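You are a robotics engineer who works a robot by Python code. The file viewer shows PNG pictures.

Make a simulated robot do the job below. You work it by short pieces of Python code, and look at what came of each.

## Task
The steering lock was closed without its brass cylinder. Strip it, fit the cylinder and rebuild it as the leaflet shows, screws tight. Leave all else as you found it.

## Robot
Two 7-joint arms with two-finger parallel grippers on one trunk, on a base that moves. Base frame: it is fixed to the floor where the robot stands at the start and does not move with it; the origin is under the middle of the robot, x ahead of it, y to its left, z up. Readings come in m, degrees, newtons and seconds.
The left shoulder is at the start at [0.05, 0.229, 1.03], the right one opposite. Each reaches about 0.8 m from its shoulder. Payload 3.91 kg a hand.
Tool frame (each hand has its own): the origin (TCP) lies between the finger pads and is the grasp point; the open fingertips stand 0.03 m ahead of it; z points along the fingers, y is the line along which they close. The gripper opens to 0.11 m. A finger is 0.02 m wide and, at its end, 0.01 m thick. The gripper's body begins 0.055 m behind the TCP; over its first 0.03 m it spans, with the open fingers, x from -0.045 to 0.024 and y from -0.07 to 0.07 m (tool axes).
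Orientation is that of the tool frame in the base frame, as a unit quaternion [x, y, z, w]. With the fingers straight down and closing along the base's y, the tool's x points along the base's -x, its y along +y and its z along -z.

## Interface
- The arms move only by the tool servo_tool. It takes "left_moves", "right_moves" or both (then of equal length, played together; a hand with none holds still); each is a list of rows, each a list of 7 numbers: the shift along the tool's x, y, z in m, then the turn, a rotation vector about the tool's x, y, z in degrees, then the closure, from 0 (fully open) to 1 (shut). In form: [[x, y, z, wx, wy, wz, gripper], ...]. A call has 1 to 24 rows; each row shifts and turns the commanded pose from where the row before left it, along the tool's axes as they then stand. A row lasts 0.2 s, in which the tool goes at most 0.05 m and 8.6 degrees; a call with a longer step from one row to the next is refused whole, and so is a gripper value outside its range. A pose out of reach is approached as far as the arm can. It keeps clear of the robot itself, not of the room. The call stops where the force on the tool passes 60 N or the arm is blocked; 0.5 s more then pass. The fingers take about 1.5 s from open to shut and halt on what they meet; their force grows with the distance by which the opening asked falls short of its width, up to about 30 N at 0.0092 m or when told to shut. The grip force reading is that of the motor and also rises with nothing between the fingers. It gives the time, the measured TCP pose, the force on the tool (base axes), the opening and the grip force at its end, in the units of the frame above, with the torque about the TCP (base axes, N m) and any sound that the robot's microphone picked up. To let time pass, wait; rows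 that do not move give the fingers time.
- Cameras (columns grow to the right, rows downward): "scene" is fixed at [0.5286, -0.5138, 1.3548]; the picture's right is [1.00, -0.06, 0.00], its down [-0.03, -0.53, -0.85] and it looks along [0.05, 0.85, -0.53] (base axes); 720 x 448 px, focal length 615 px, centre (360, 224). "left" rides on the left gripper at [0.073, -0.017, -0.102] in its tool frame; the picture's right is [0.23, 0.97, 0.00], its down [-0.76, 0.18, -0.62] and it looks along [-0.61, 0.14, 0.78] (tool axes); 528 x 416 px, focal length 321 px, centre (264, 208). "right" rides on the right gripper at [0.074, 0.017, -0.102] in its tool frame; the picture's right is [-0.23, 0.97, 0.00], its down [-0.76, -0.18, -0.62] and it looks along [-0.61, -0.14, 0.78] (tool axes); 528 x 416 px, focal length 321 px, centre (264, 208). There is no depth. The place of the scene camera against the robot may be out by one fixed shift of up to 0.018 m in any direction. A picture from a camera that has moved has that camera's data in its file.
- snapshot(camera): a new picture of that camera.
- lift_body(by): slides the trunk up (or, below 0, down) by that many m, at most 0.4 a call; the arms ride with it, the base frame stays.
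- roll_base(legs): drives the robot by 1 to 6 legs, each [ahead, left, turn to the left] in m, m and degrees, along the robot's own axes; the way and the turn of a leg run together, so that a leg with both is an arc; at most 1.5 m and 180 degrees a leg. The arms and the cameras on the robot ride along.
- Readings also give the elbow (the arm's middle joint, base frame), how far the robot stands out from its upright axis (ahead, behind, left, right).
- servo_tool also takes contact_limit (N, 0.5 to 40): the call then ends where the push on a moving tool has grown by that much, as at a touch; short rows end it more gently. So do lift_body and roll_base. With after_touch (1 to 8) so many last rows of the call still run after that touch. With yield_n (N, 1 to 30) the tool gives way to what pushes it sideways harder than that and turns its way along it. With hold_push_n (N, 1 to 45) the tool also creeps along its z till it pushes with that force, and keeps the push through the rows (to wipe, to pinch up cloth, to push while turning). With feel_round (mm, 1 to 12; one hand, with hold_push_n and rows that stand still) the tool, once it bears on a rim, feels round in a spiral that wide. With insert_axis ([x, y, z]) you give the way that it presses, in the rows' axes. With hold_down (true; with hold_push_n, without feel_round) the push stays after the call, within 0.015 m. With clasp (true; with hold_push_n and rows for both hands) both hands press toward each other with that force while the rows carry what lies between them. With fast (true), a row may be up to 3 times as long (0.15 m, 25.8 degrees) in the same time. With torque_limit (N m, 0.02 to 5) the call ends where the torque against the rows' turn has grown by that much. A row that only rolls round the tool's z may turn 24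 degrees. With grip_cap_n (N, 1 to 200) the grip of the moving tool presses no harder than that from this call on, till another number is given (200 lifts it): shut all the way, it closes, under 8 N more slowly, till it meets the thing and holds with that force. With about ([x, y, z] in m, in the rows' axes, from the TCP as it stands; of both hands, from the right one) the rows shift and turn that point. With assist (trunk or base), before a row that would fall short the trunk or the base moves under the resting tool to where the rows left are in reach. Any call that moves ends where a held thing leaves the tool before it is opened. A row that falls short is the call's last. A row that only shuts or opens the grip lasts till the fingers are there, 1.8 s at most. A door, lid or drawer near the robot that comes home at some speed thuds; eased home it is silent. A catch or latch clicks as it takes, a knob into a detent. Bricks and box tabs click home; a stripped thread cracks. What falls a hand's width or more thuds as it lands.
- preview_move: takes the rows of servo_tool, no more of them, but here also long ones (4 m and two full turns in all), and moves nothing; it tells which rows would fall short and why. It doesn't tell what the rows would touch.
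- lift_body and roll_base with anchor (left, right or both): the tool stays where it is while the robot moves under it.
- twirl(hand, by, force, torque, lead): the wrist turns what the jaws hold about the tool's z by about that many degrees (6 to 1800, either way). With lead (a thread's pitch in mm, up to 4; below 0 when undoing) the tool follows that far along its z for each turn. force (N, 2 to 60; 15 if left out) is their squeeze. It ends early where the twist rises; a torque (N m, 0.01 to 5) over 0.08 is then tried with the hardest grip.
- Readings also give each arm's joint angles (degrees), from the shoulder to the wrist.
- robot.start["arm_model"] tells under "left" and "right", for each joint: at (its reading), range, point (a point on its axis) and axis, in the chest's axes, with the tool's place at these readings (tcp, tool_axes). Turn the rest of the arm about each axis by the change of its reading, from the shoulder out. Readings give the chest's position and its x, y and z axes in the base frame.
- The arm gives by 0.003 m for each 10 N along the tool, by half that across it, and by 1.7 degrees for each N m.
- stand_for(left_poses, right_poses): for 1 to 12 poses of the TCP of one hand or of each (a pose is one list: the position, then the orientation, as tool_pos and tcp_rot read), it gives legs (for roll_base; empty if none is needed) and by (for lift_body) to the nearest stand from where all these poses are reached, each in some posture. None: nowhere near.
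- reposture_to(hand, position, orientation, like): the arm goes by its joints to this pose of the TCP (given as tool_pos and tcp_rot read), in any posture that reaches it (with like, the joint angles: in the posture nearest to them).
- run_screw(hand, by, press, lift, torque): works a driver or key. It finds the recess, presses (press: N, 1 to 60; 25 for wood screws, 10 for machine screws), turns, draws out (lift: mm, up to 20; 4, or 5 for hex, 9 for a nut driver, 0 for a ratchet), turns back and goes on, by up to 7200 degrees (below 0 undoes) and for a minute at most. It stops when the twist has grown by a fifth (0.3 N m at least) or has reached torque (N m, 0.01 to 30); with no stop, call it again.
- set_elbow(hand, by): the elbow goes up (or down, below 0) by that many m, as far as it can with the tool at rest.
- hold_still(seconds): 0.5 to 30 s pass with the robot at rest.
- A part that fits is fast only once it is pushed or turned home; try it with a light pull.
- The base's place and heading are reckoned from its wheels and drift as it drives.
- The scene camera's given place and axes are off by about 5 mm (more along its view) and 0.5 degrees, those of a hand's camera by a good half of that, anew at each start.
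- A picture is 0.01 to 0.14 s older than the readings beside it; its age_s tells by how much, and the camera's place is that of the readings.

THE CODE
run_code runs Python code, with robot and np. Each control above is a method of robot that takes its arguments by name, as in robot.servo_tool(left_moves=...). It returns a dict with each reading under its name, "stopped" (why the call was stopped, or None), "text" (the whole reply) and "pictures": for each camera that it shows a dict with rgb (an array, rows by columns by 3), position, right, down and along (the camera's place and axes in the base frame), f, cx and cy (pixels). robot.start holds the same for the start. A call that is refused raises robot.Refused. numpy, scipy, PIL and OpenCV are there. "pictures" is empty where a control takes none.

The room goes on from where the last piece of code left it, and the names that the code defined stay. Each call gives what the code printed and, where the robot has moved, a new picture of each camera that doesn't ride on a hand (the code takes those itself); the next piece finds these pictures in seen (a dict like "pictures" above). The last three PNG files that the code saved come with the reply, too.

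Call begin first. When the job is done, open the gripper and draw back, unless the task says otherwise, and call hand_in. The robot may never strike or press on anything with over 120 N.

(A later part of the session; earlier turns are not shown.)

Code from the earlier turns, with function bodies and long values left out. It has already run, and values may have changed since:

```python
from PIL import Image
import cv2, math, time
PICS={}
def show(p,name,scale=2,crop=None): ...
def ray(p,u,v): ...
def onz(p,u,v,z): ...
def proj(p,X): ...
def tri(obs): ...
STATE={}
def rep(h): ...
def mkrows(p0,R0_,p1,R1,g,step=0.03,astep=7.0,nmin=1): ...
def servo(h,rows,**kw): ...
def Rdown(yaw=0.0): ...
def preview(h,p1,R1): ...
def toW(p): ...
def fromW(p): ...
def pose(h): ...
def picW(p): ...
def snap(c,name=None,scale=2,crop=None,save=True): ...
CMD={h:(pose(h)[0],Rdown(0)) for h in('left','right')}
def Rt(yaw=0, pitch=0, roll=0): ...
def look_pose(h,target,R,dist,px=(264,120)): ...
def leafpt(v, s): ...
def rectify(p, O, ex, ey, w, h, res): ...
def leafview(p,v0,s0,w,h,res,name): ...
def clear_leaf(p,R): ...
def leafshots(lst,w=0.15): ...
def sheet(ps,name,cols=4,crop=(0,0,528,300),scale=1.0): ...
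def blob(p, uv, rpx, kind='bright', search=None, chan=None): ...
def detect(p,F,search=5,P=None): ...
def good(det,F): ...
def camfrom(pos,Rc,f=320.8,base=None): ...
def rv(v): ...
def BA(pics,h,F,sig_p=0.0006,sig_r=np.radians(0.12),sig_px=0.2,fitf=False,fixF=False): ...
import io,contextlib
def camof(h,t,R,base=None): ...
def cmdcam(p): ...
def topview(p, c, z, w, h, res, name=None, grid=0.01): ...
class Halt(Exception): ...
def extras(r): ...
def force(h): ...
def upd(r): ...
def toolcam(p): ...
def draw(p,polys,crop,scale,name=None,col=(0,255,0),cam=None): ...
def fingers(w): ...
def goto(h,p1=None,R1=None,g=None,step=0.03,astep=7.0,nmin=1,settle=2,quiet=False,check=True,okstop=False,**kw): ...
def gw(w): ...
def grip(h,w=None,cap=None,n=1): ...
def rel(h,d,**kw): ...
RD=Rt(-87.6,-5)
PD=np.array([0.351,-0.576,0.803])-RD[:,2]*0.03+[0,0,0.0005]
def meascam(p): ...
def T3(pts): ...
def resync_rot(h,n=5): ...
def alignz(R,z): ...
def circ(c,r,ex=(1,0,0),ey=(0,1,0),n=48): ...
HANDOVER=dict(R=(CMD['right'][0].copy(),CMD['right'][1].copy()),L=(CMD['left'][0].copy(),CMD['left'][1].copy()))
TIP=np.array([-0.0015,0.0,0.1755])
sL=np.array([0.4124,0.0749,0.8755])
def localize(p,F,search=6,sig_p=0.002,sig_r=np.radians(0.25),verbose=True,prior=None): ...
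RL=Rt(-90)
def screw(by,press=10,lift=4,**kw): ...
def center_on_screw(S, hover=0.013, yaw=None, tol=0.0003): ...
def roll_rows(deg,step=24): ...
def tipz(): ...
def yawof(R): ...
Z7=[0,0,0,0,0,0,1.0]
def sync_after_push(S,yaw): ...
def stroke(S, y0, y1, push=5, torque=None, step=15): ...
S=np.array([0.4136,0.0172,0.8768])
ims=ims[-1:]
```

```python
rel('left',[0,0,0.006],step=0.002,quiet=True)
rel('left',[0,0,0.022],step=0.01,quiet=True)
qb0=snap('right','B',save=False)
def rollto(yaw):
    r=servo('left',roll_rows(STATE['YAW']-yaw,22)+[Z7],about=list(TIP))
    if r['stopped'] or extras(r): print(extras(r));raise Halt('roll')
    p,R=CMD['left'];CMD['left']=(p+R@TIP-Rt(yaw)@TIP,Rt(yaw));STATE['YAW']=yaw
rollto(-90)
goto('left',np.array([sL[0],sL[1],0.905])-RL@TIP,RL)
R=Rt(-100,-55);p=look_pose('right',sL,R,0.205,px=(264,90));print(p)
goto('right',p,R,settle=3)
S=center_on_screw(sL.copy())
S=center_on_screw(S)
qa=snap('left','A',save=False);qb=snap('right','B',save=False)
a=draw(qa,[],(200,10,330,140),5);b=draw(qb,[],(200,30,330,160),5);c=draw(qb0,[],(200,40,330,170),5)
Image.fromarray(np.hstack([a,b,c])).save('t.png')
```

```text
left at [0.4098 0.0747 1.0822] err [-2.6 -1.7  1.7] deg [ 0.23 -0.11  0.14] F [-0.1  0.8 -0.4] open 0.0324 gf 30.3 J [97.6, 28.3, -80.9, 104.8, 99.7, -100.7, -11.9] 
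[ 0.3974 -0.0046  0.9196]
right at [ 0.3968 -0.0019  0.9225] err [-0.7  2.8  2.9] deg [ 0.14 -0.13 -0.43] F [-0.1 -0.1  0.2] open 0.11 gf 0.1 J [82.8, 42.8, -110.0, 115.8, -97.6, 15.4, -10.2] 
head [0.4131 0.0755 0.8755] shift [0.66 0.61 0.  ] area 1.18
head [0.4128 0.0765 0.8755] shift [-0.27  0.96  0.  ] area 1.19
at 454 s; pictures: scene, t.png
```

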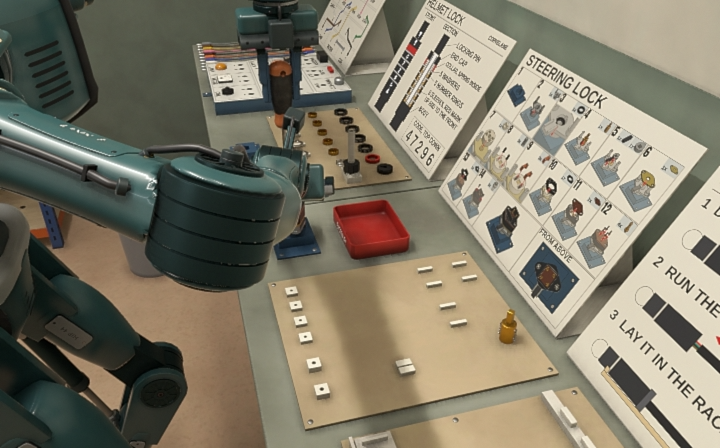

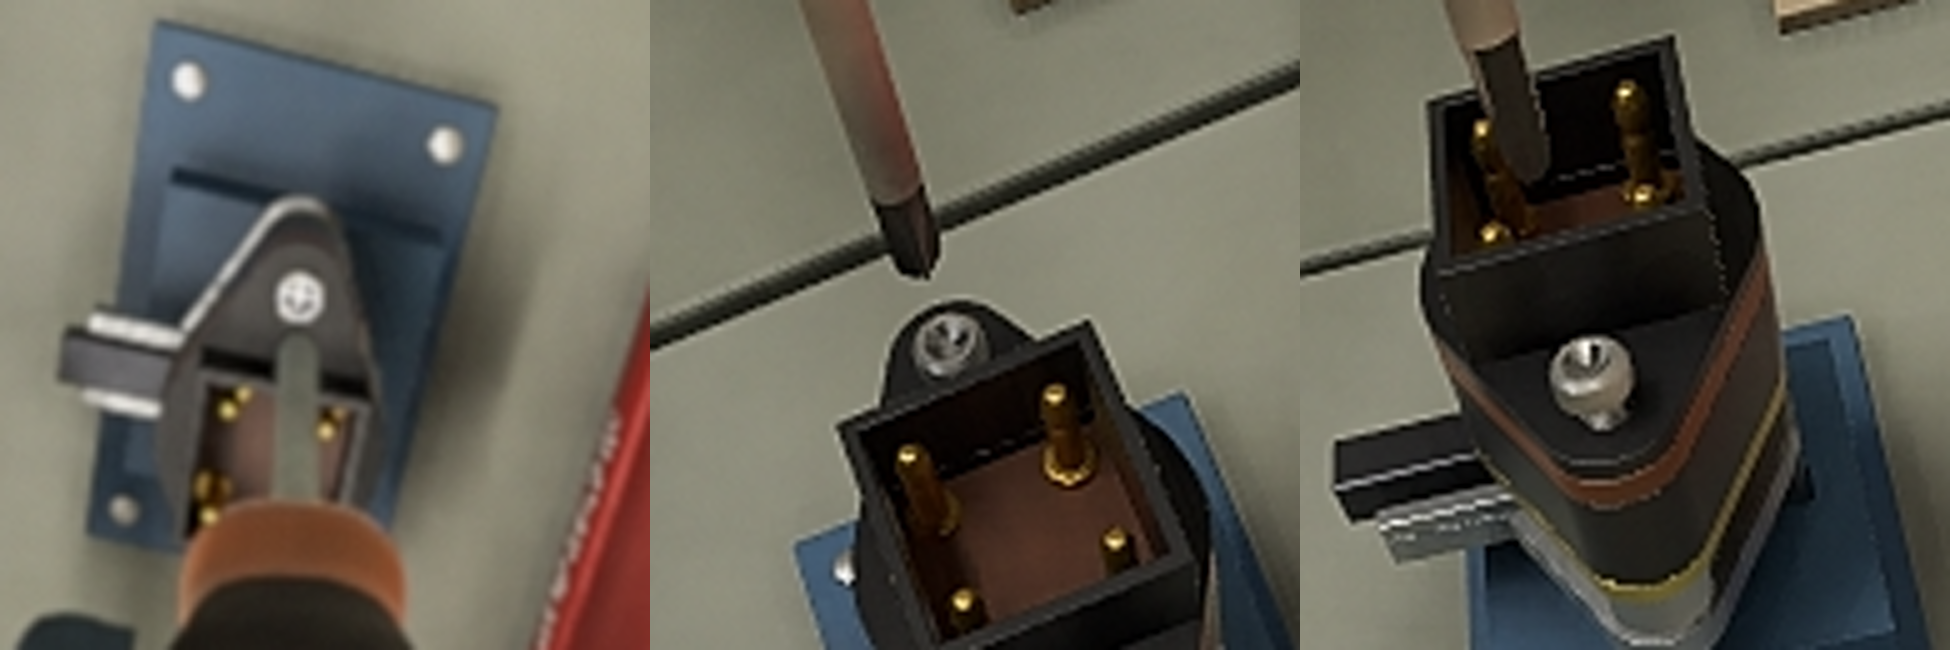

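```python
S=np.array([0.4128,0.0762,0.8755])
stroke(S,-180,-178,push=12,step=2)
for i in range(14):
    d=3 if i<10 else 8
    r=servo('left',[[0,0,0,0,0,-d/2,1.0]]*2+[Z7]*2,hold_push_n=12,about=list(TIP));STATE['YAW']+=d
    print(STATE['YAW'],round(yawof(pose('left')[1]),1),tipz(),force('left').round(1),r['left_moment'],extras(r))
    if r['stopped'] or abs(r['left_moment'][2])>1.6 or np.linalg.norm((tipz()-S)[:2])>0.004: break
sync_after_push(S,STATE['YAW'])
qb2=snap('right','B',save=False);sheet([qb,qb2],'t',2,crop=(220,50,310,150),scale=8)
```

```text
stroke: touch z 0.8730 end tip [0.4117 0.0775 0.8724] yaw -178.4 F [-0.   0.9 10.2] M [0.15, 0.06, -0.02] J7 -100.4 
-175 -175.5 [0.4108 0.0791 0.872 ] [-0.1  1.8 11.4] [0.21, 0.11, -0.04] []
-172 -172.4 [0.4119 0.0782 0.8713] [-1.1  1.7 10.8] [0.2, 0.21, -0.05] []
-169 -169.5 [0.4114 0.0773 0.8725] [-0.5  1.3 11.2] [0.25, 0.12, -0.02] []
-166 -166.2 [0.4121 0.0776 0.8725] [ 0.1  1.  11.5] [0.22, 0.14, -0.03] []
-163 -163.2 [0.4113 0.0775 0.8726] [-0.2  1.3 11.1] [0.18, 0.16, -0.07] []
-160 -160.6 [0.4123 0.0769 0.8723] [-0.2  1.4 12. ] [0.19, 0.12, -0.04] []
-157 -157.5 [0.4106 0.0776 0.8723] [-0.3  1.1 10.9] [0.15, 0.05, -0.01] []
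-154 -154.3 [0.4116 0.0787 0.8731] [-0.4  1.  10.3] [0.17, 0.08, -0.06] []
-151 -151.3 [0.4102 0.0778 0.8732] [ 0.   1.2 11. ] [0.21, 0.16, -0.02] []
-148 -148.3 [0.4127 0.0778 0.8736] [-0.4  1.5 11. ] [0.21, 0.08, -0.01] []
-140 -140.1 [0.4115 0.0786 0.8728] [-0.2  1.5 11.8] [0.21, 0.12, -0.02] []
-132 -132.2 [0.4116 0.0775 0.8727] [ 0.1  0.9 10.6] [0.24, 0.06, 0.01] []
-124 -124.4 [0.4121 0.0784 0.8725] [-0.5  1.4 10.7] [0.19, 0.08, -0.03] []
-116 -116.4 [0.412  0.079  0.8725] [-0.3  1.3 11.1] [0.22, 0.1, -0.04] []
at 476 s; pictures: scene, t.png
```

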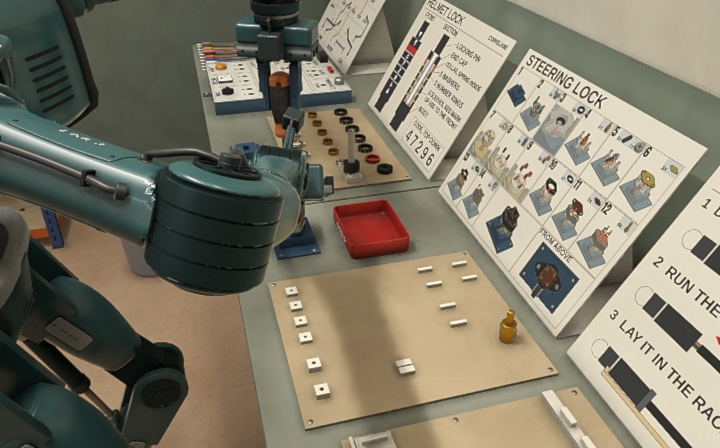

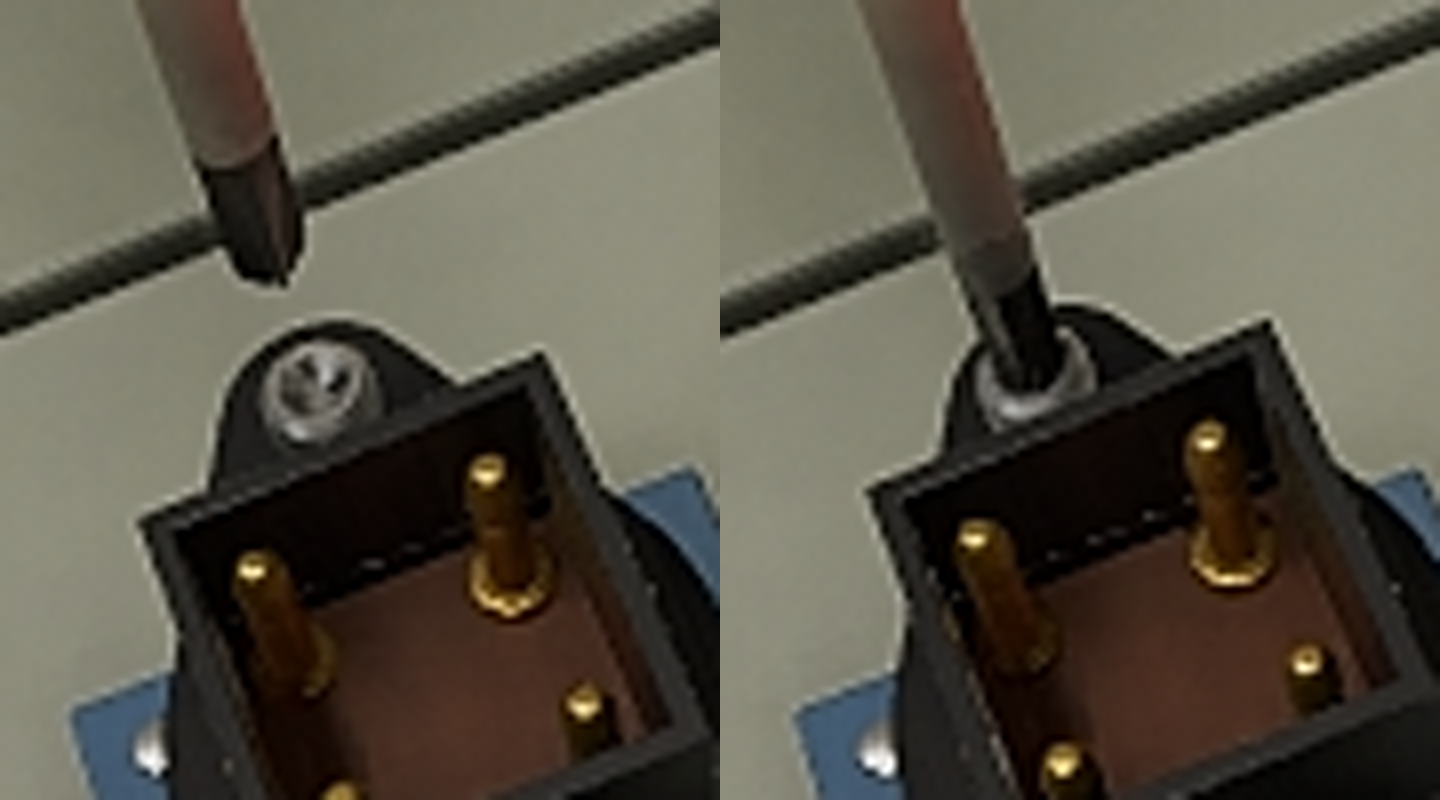

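```python
S=np.array([0.4126,0.0768,0.8760])
ims=[qb2]
stroke(S,STATE['YAW'],55,push=4);ims.append(snap('right','B',save=False))
for i in range(3):
    S[2]+=0.0005;stroke(S,-215,55,push=4);ims.append(snap('right','B',save=False))
sheet(ims,'t',5,crop=(235,60,285,125),scale=8)
```

```text
stroke: touch z 0.8735 end tip [0.4114 0.076  0.873 ] yaw 54.8 F [-0.5  0.3  3.7] M [-0.01, 0.07, -0.01] J7 133.0 
stroke: touch z 0.8742 end tip [0.4102 0.0771 0.875 ] yaw 54.8 F [ 0.3 -0.4  3. ] M [0.01, -0.03, -0.04] J7 133.5 
stroke: touch z 0.8730 end tip [0.4104 0.0783 0.874 ] yaw 55.2 F [-0.3 -0.2  2.9] M [-0.04, 0.01, -0.02] J7 133.6 
stroke: touch z 0.8741 end tip [0.4115 0.0766 0.875 ] yaw 54.7 F [-0.3  0.2  3.1] M [-0.07, 0.02, -0.01] J7 132.7
at 513 s; pictures: scene, t.png
```

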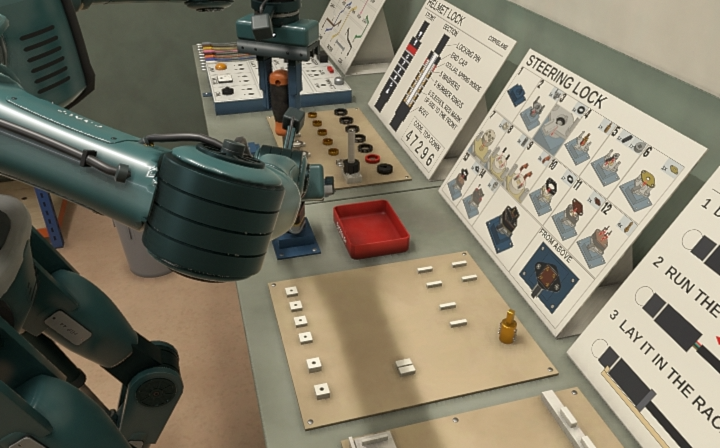

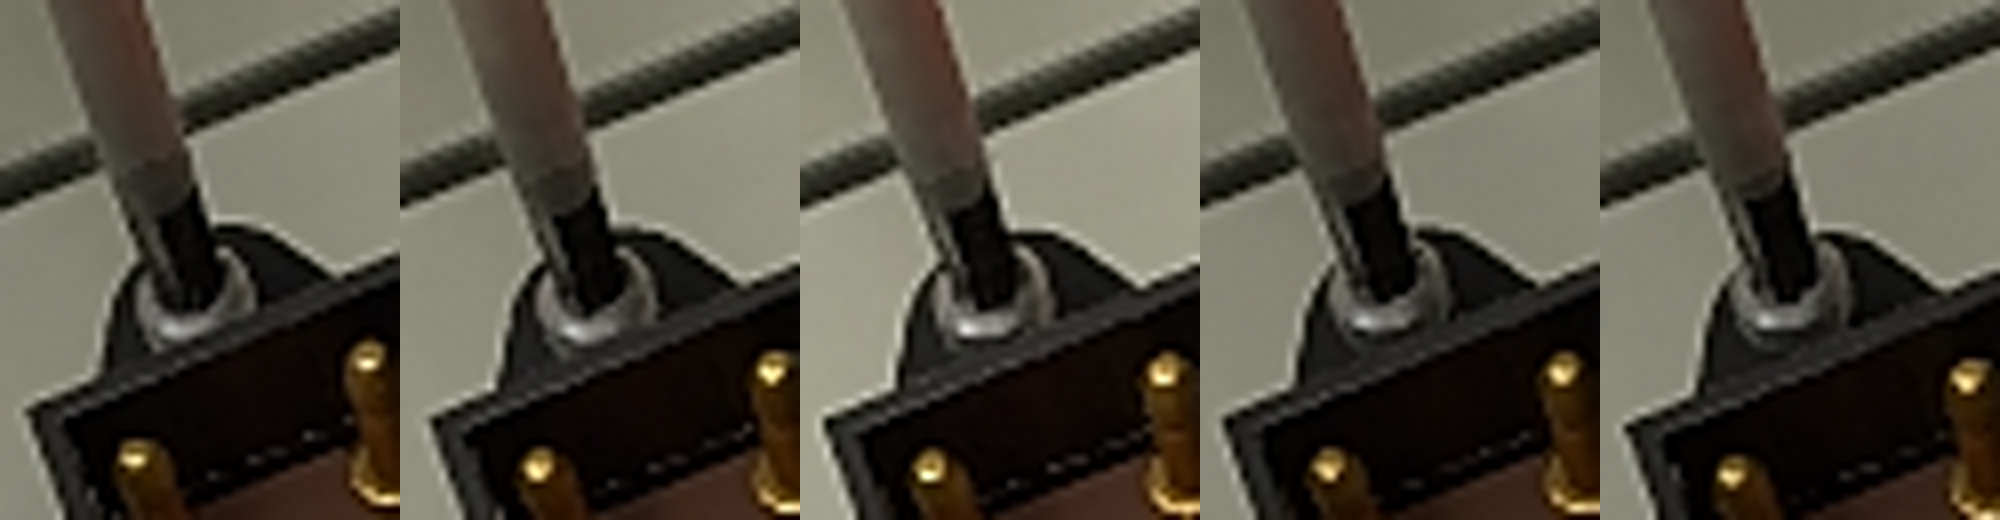

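```python
ims=ims[-1:]
S[1]=0.0764
for i in range(5):
    S[2]+=0.00045;stroke(S,-215,55,push=3.5 if i<3 else 3);ims.append(snap('right','B',save=False))
sheet(ims,'t',6,crop=(238,60,280,125),scale=8)
```

```text
stroke: touch z 0.8760 end tip [0.4108 0.0753 0.8746] yaw 55.1 F [-0.1 -0.1  3. ] M [0.01, -0.02, 0.03] J7 132.3 
stroke: touch z 0.8745 end tip [0.4118 0.0773 0.8755] yaw 55.1 F [-0.1  0.   3.2] M [0.04, -0.07, 0.01] J7 133.9 
stroke: touch z 0.8772 end tip [0.4104 0.0767 0.878 ] yaw 55.2 F [0.1 0.1 2.8] M [0.0, 0.0, -0.01] J7 133.8 
stroke: touch z 0.8769 end tip [0.4103 0.076  0.8775] yaw 54.8 F [ 0.3 -0.4  1.7] M [-0.03, 0.05, 0.0] J7 133.4 
stroke: touch z 0.8777 end tip [0.41   0.0757 0.8765] yaw 54.8 F [ 0.1 -0.1  2.9] M [-0.01, -0.06, -0.03] J7 133.0
at 565 s; pictures: scene
```

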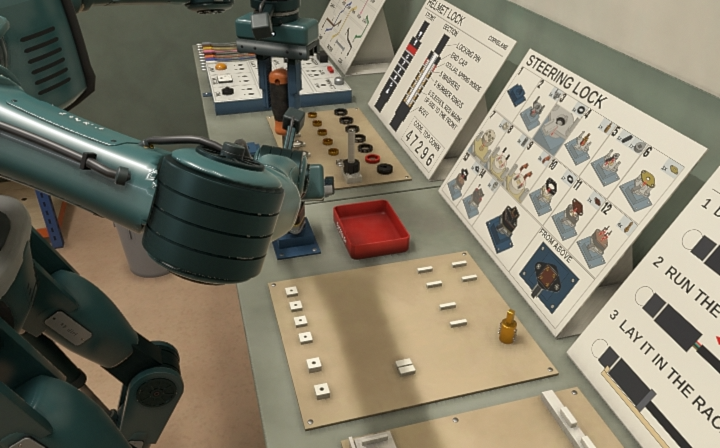

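```python
stroke(S,-215,55,push=3);ims.append(snap('right','B',save=False))
sheet(ims,'t',4,crop=(238,60,284,125),scale=8)
```

```text
stroke: touch z 0.8775 end tip [0.411  0.0762 0.8766] yaw 54.8 F [-0.1  0.4  2.3] M [0.03, 0.04, 0.0] J7 132.7
at 576 s; pictures: scene, t.png
```

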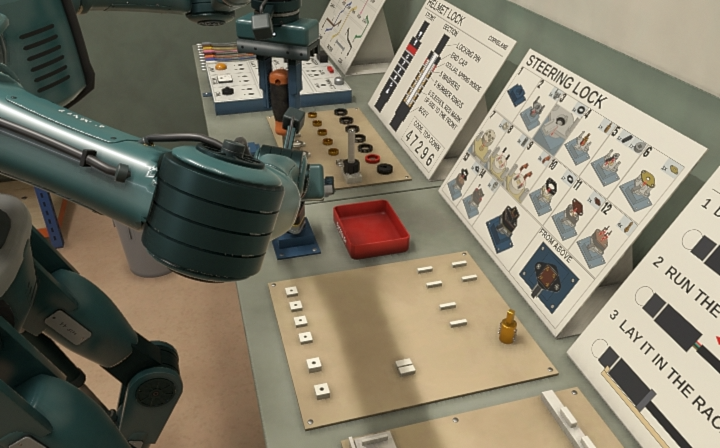

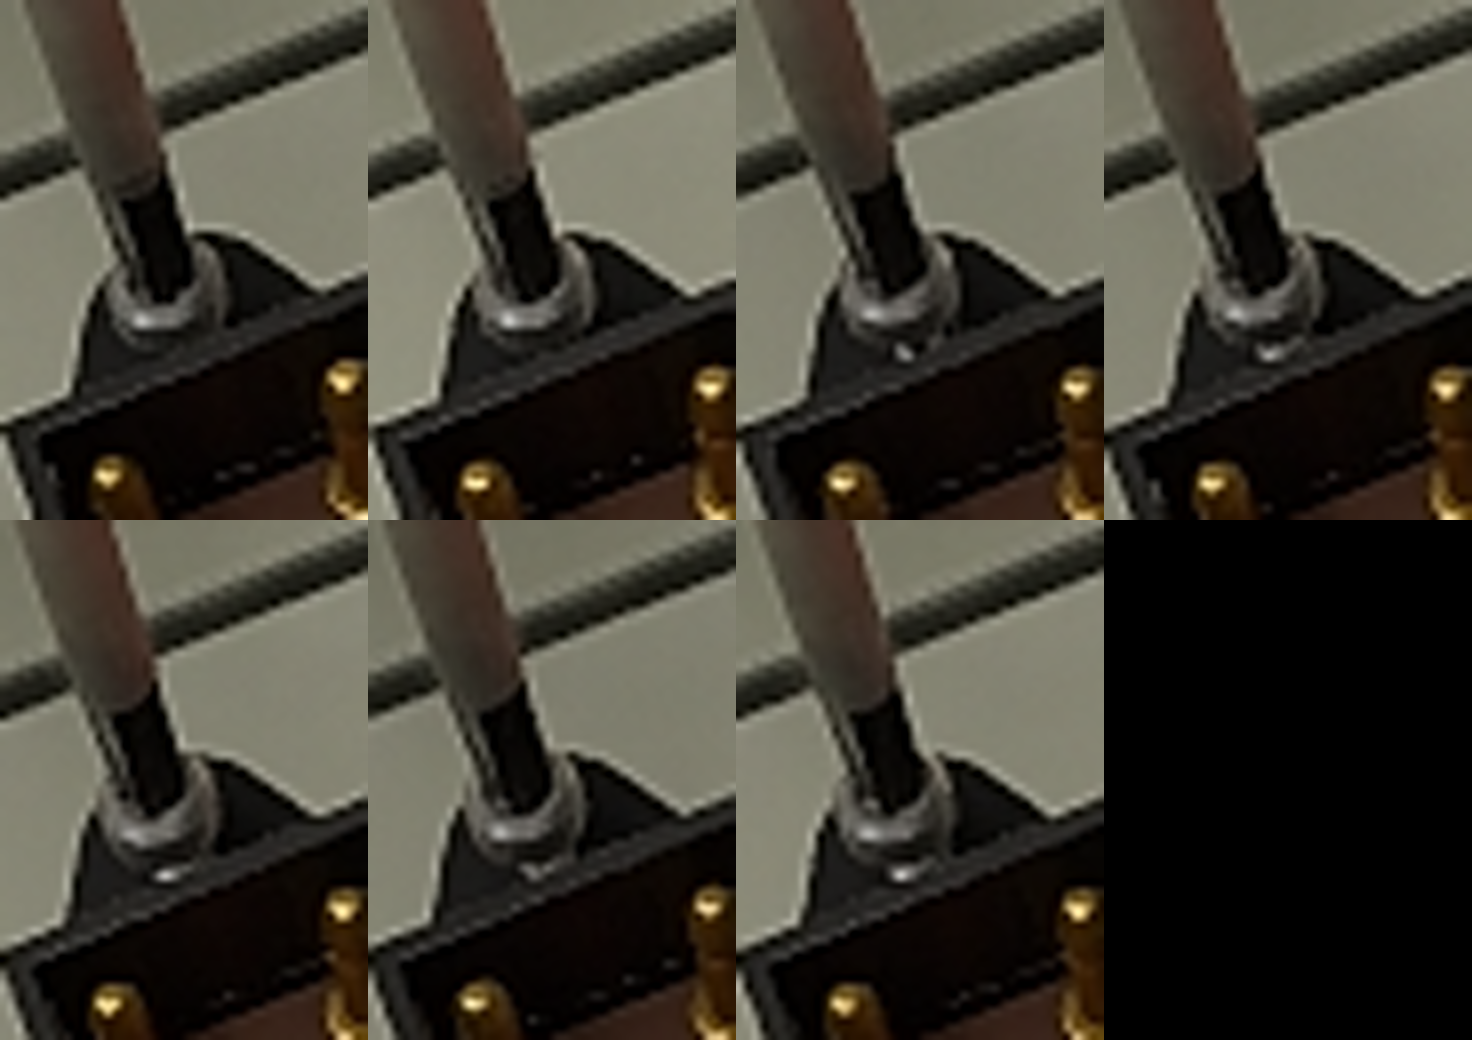

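```python
rel('left',[0,0,0.006],step=0.002,quiet=True)
rel('left',[0,0,0.03],step=0.01,quiet=True)
rollto(-90)
snap('right','B')
goto('right',[0.42,-0.22,1.0],Rt(-90,-90),g=gw(0.06))
goto('left',[0.42,-0.116,1.09],RL)
goto('left',*HANDOVER['L'],settle=3)
goto('right',HANDOVER['R'][0]+[0,-0.04,0],HANDOVER['R'][1],quiet=True)
goto('right',*HANDOVER['R'],step=0.005,contact_limit=4,settle=3)
qd=snap('right','HR5',save=False)
sheet([PICS['HR4'],qd],'t',2,crop=(100,0,428,300),scale=2.5)
```

```text
right at [ 0.4188 -0.2185  1.0019] err [-1.2  1.5  1.9] deg [ 0.08 -0.35 -0.61] F [ 0.2 -0.4  0.4] open 0.0605 gf 0.1 J [38.6, 66.6, -57.2, 93.1, -13.3, 67.0, -105.9] 
left at [ 0.4185 -0.1156  1.0891] err [-1.5  0.4 -0.9] deg [ 0.09  0.07 -0.18] F [ 0.3 -0.5 -0.8] open 0.0326 gf 30.4 J [100.9, -6.9, -83.8, 72.1, 99.0, -98.0, -9.9] 
left at [ 0.4185 -0.1191  1.0498] err [-2.  -1.7 -1.4] deg [ 0.07  0.14 -0.18] F [-0.  -0.2 -1. ] open 0.0326 gf 29.4 J [96.3, -5.9, -85.5, 74.2, 96.5, -94.2, -9.5] 
right at [ 0.4192 -0.1386  1.0014] err [-0.8  1.4  1.4] deg [ 0.09 -0.24 -0.49] F [-0.1  0.3  0.3] open 0.0605 gf 0.2 J [40.5, 60.1, -58.4, 101.0, -18.6, 53.9, -100.6]
at 589 s; pictures: scene, B.png, t.png
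```

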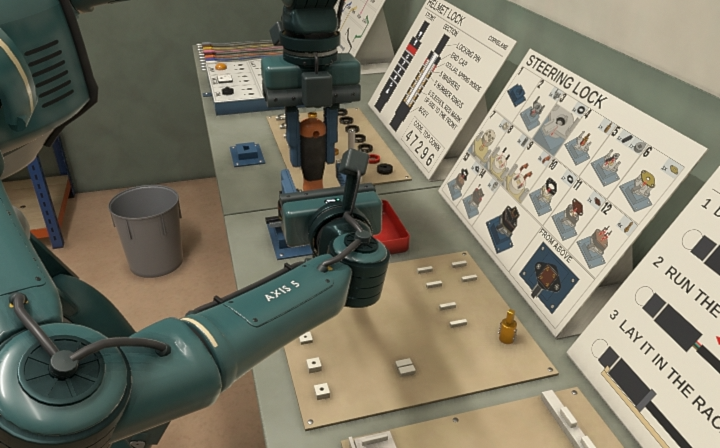

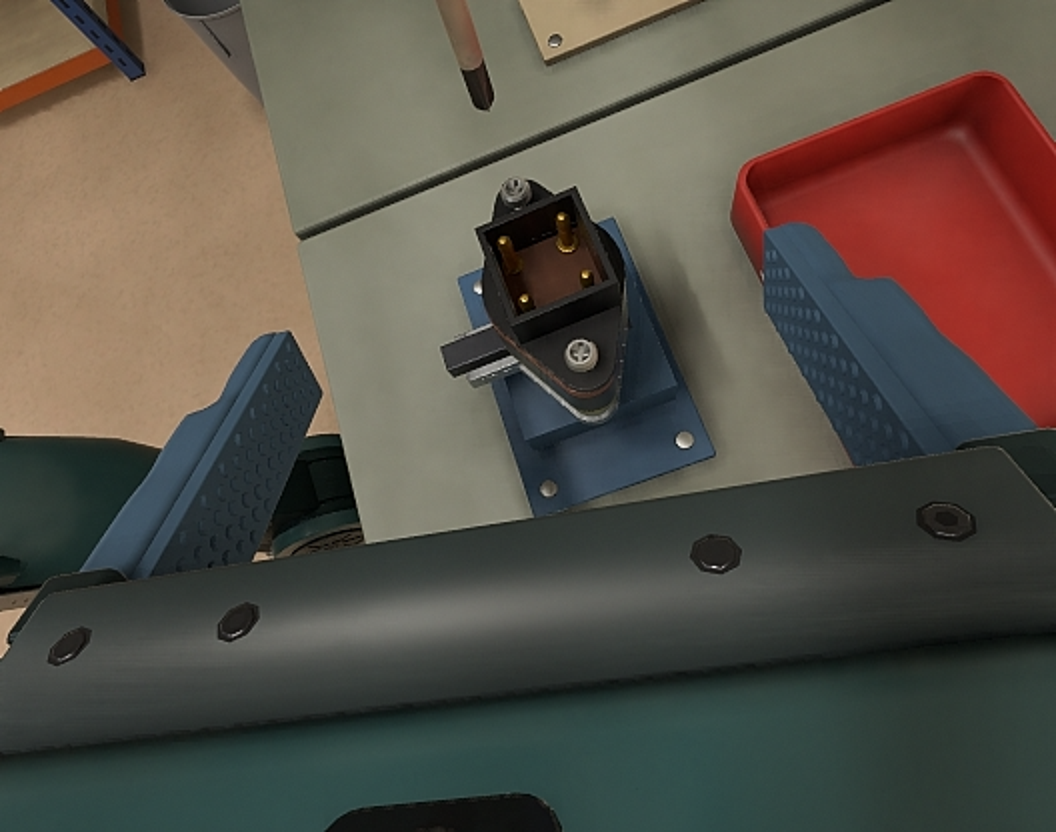

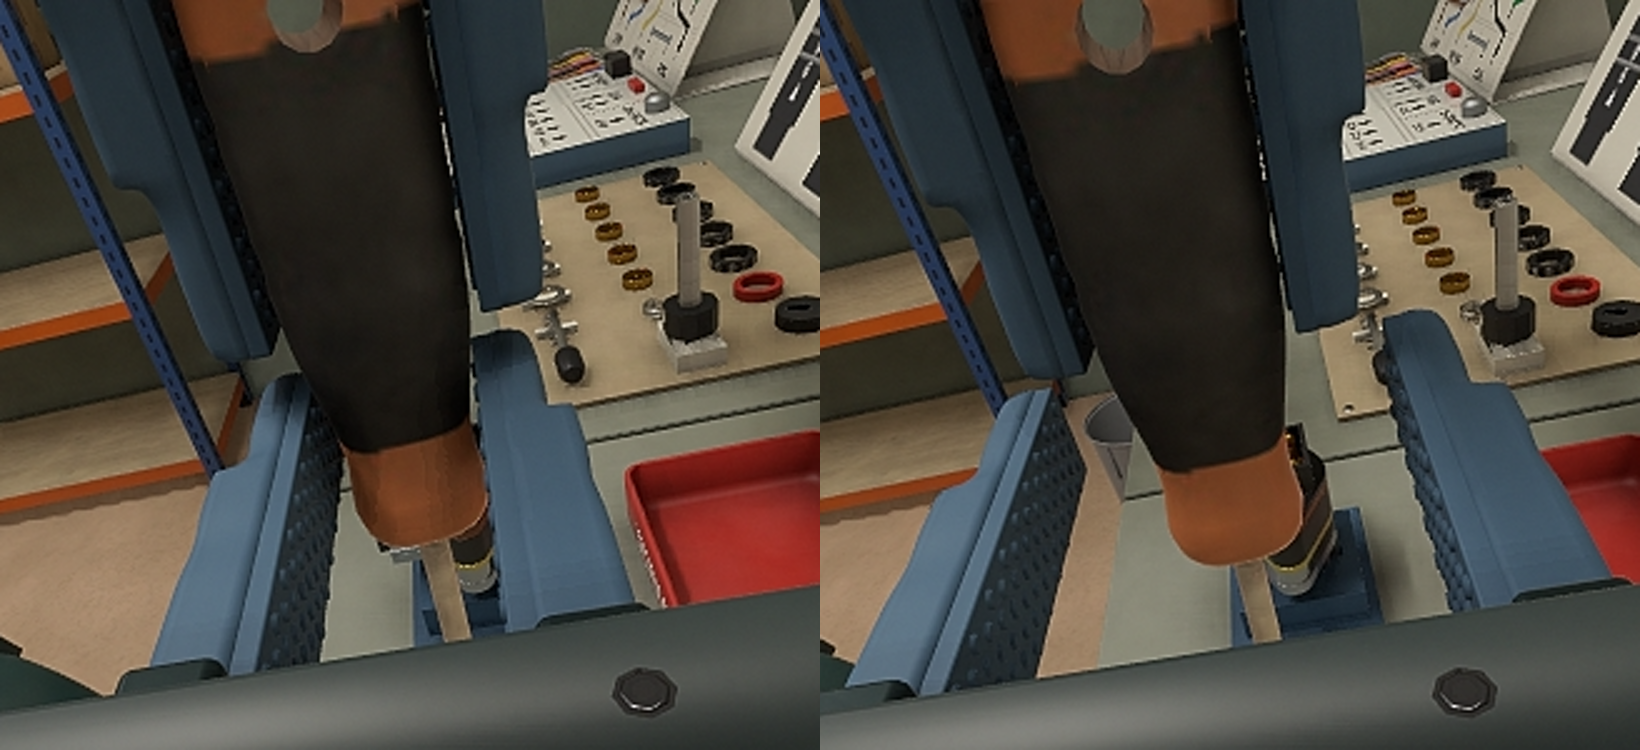

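```python
rel('left',[0.0013,0.004,0.0022],quiet=True,settle=3)
qd=snap('right','HR5',save=False)
grip('right',0.032);grip('right',None,n=2)
if not 0.026<STATE['right_opening']<0.030: raise Halt('grip')
print(force('left'),STATE['left_moment'])
grip('left',0.06)
goto('left',CMD['left'][0]-CMD['left'][1][:,2]*0.075,step=0.015)
qe=snap('right','HR6',save=False)
sheet([PICS['HR4'],qd,qe],'t',3,crop=(150,0,380,300),scale=2.5)
goto('left',[0.44,0.22,1.08],Rt(-90),g=0)
```

```text
right grip: open 0.0323 gf 0.1 F [-0.1 -0.   0.1] M [0.01, -0.03, -0.02] pos [ 0.4193 -0.1387  1.0013] 
right grip: open 0.0272 gf 30.2 F [-0.1  0.1 -0.1] M [0.02, -0.01, -0.02] pos [ 0.4193 -0.1387  1.0013] 
[-0.1141 -0.1493 -0.96  ] [0.01, 0.01, 0.0]
left grip: open 0.0592 gf 0.0 F [-0.   0.   0.1] M [0.03, -0.03, 0.02] pos [ 0.4198 -0.1143  1.0534] 
left at [ 0.4204 -0.1125  1.1289] err [-2.8 -1.2  0.6] deg [ 0.32  0.19 -0.19] F [-0.4  0.   0.4] open 0.0592 gf 0.0 J [103.8, -6.5, -80.6, 69.5, 101.9, -100.8, -11.7] 
left at [0.4393 0.2186 1.0801] err [-0.7 -1.4  0.1] deg [ 0.25  0.05 -0.34] F [0.1 0.7 0.4] open 0.1104 gf 0.0 J [95.6, 49.4, -79.2, 105.3, 97.5, -103.6, -33.2]
at 599 s; pictures: scene, t.png
```

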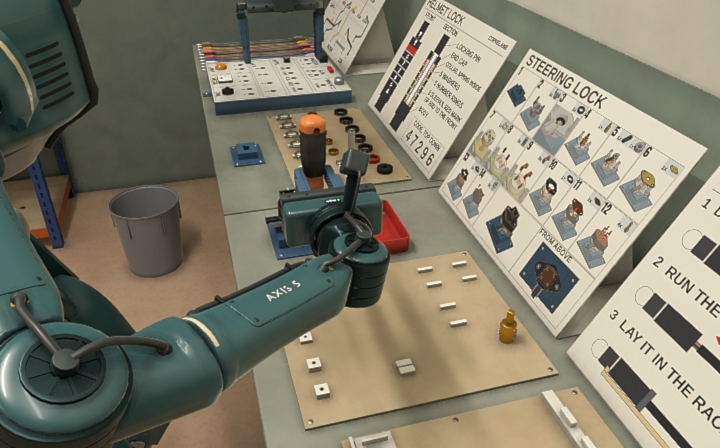

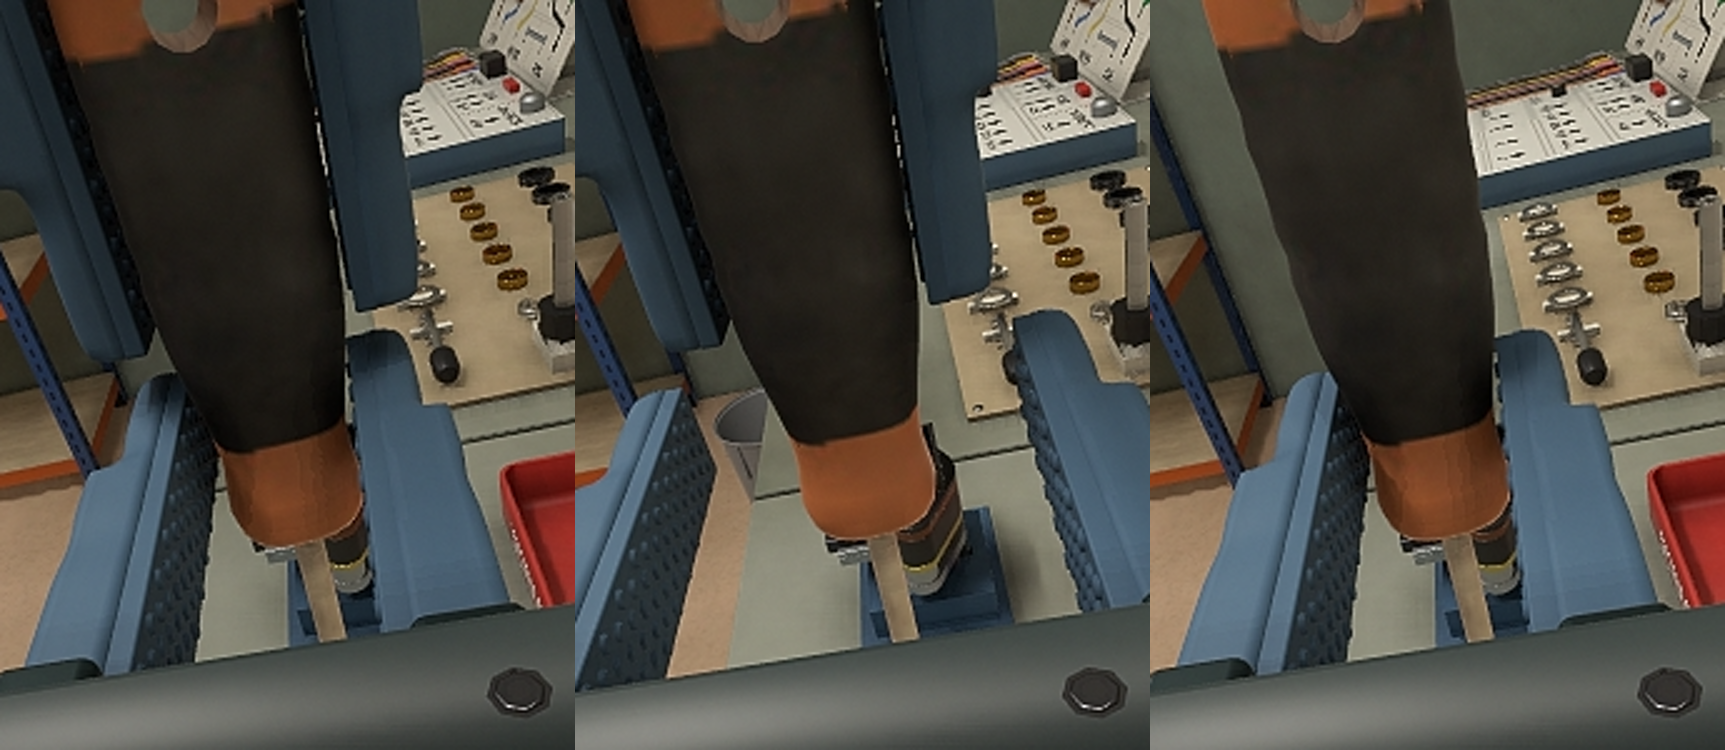

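```python
goto('right',[0.40,-0.36,1.0],Rt(-90,-5),astep=5)
goto('right',PD+[0,0,0.14],RD)
goto('right',PD+[0,0,0.012],RD,step=0.02)
r=goto('right',PD-[0,0,0.002],RD,step=0.001,contact_limit=2,okstop=True,settle=0)
qa=snap('right','A',save=False)
grip('right',0.032);qb=snap('right','B',save=False)
grip('right',0.04);robot.hold_still(seconds=1);qc=snap('right','C',save=False)
sheet([qa,qb,qc],'t',3,crop=(150,0,380,300),scale=2.5)
```

```text
right at [ 0.3977 -0.3586  1.0029] err [-2.3  1.4  2.9] deg [-0.03  0.05 -0.34] F [-0.2 -0.4  0.1] open 0.0272 gf 29.8 J [72.8, 76.2, -66.9, 111.1, -87.3, 94.7, -55.3] 
right at [ 0.3473 -0.5765  0.975 ] err [-3.8  2.1  1.6] deg [-0.04 -0.22 -0.3 ] F [ 0.2 -0.7  0. ] open 0.0272 gf 29.6 J [65.0, 93.6, -67.4, 86.7, -83.5, 88.3, -98.8] 
right at [ 0.347  -0.5782  0.8478] err [-4.2  0.4  2.4] deg [-0.1   0.03 -0.29] F [-0.3 -0.4 -0. ] open 0.0271 gf 30.2 J [53.4, 87.9, -76.6, 80.9, -82.1, 67.7, -101.8] 
right at [ 0.347  -0.577   0.8348] err [-4.1  1.7  3.4] deg [-0.1   0.03 -0.29] F [-0.3  0.3 -0.4] open 0.0271 gf 30.6 J [52.3, 87.0, -77.2, 79.9, -82.0, 66.1, -102.1] ['stopped in row 15 (right hand): the force on the tool change']
right grip: open 0.0324 gf 0.1 F [-0.3  0.1  0. ] M [0.03, -0.02, 0.01] pos [ 0.347  -0.577   0.8348] 
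right grip: open 0.0399 gf 0.0 F [ 0.2 -0.1  0.2] M [-0.03, 0.0, -0.01] pos [ 0.3471 -0.577   0.8348]
at 614 s; pictures: scene, t.png
```

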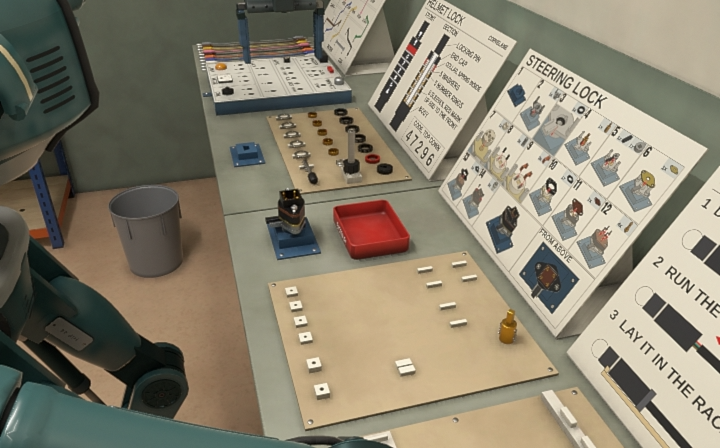

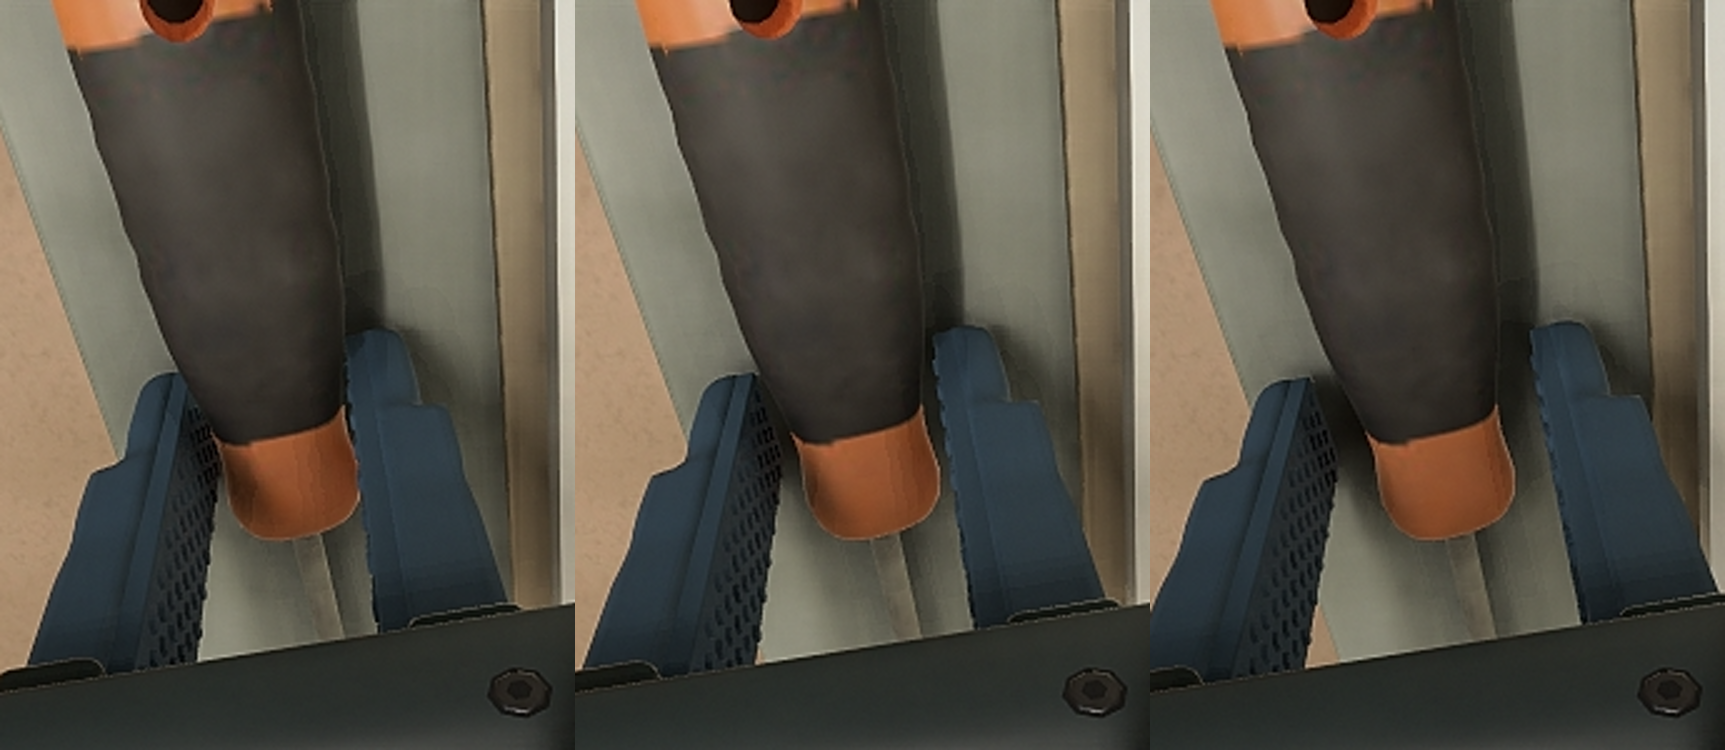

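```python
PD2=(CMD['right'][0].copy(),RD)
grip('right',0.05)
rel('right',[0,0,0.12])
goto('right',[0.42,-0.25,0.98],Rt(-90),g=0)
print(STATE['right_elbow'])
r=upd(robot.set_elbow(hand='right',by=0.08));print(r['right_elbow'],r['right_joint angles'],extras(r))
LC=np.array([0.4125,0.0457,0.855])
SV=[]
for e,d,px in(((-90,0,0),0.19,(264,110)),((-90,-35,0),0.20,(264,140)),((-90,-80,0),0.20,(264,110)),((0,30,0),0.20,(264,110)),((0,0,0),0.19,(264,110))):
    R=Rt(*e);p=look_pose('right',LC,R,d,px=px);print(e,p)
```

```text
right grip: open 0.05 gf 0.1 F [-0.  -0.  -0.3] M [0.01, 0.0, -0.01] pos [ 0.3471 -0.577   0.8348] 
right at [ 0.3479 -0.5785  0.9547] err [-3.2  0.1 -0.1] deg [-0.18 -0.04 -0.29] F [0.3 0.3 0.8] open 0.05 gf 0.1 J [60.0, 93.2, -66.0, 86.1, -83.1, 84.9, -99.5] 
right at [ 0.4178 -0.2474  0.9805] err [-2.2  2.6  0.5] deg [ 0.    0.   -0.27] F [0.3 0.8 0.2] open 0.1098 gf 0.0 J [71.4, 56.4, -66.5, 113.2, -96.5, 101.2, -35.6] 
[0.4002, -0.1985, 1.1152]
[0.4005, -0.2051, 1.1891] [97.8, 58.3, -99.1, 113.2, -87.3, 86.1, -35.2] []
(-90, 0, 0) [0.4127 0.0406 0.9287]
(-90, -35, 0) [0.4172 0.0136 0.9252]
(-90, -80, 0) [ 0.4136 -0.0363  0.8679]
(0, 30, 0) [0.3723 0.0468 0.9277]
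(0, 0, 0) [0.4176 0.0459 0.9287]
at 621 s; pictures: scene
```

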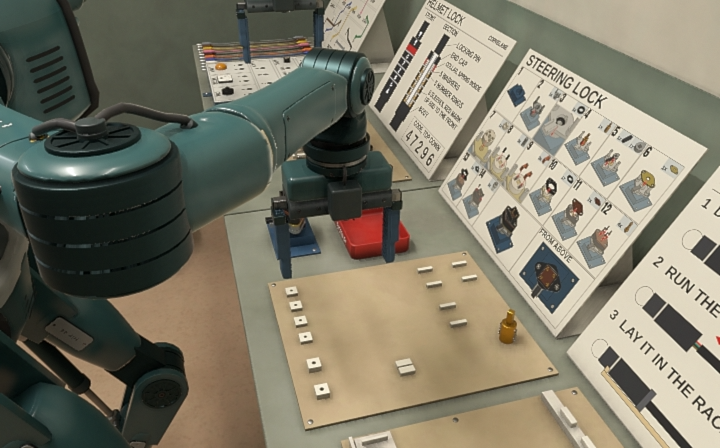

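```python
def view(h,e,d=0.19,px=(264,110),tgt=None,name='V',zmin=None):
    R=Rt(*e);p=look_pose(h,LC if tgt is None else tgt,R,d,px=px)
    if zmin: p[2]=max(p[2],zmin)
    goto(h,p,R,settle=4,quiet=True);return snap(h,name,save=False)
SV=[]
goto('right',[0.415,0.0,0.96],Rt(-90),quiet=True)
for e,d,px in(((-180,0,0),0.195,(264,110)),((-90,0,0),0.195,(264,110)),((0,0,0),0.195,(264,110)),((0,30,0),0.20,(264,110)),((15,58,0),0.20,(264,110)),((50,55,0),0.205,(264,110))):
    SV.append(view('right',e,d,px));print(e,CMD['right'][0],STATE['right_joint angles'])
sheet(SV,'t',3,crop=(170,20,360,210),scale=3.3)
```

```text
(-180, 0, 0) [0.4091 0.045  0.9334] [92.0, 7.0, -99.9, 91.5, -88.1, 80.4, 84.3]
(-90, 0, 0) [0.4132 0.0423 0.9334] [90.9, 7.5, -98.8, 91.1, -89.1, 81.3, -6.2]
(0, 0, 0) [0.4159 0.0464 0.9334] [90.5, 6.6, -98.9, 89.7, -89.5, 81.2, -96.7]
(0, 30, 0) [0.3723 0.0468 0.9277] [95.9, 2.5, -109.3, 114.1, -120.6, 82.7, -62.0]
(15, 58, 0) [0.345  0.0287 0.9003] [93.8, -4.9, -130.7, 126.9, -159.8, 95.0, -43.9]
Traceback (most recent call last):
  File "code53", line 9, in <module>
    SV.append(view('right',e,d,px));print(e,CMD['right'][0],STATE['right_joint angles'])
              ~~~~^^^^^^^^^^^^^^^^
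  File "code53", line 5, in view
    goto(h,p,R,settle=4,quiet=True);return snap(h,name,save=False)
    ~~~~^^^^^^^^^^^^^^^^^^^^^^^^^^^
  File "code24", line 11, in goto
    if 'every row is in reach' not in t: raise Halt(t)
                                         ^^^^^^^^^^^^^
Halt: right hand would fall short: row 3, 4, 5 (row 3: joint 3, 5 at its end (1 is at the shoulder); short by 0.009 m and 7.0 degrees; another posture of the arm reaches the last pose; with assist the robot looks for a place from which the rows are in reach)
at 638 s; pictures: scene
```

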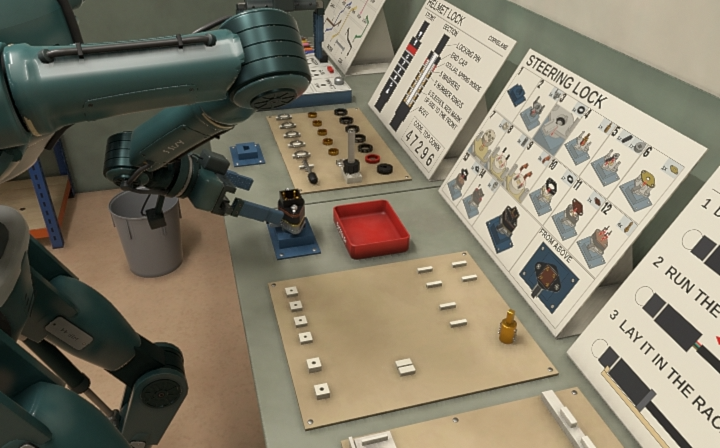

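```python
goto('right',[0.36,0.03,0.95],Rt(5,35),quiet=True)
goto('right',[0.413,0.03,0.96],Rt(0),quiet=True)
sheet(SV[:4],'t',2,crop=(170,20,360,210),scale=4.2)
show(SV[4],'t2',8,(170,20,360,210))
```

```text
at 641 s; pictures: scene, t.png, t2.png
```

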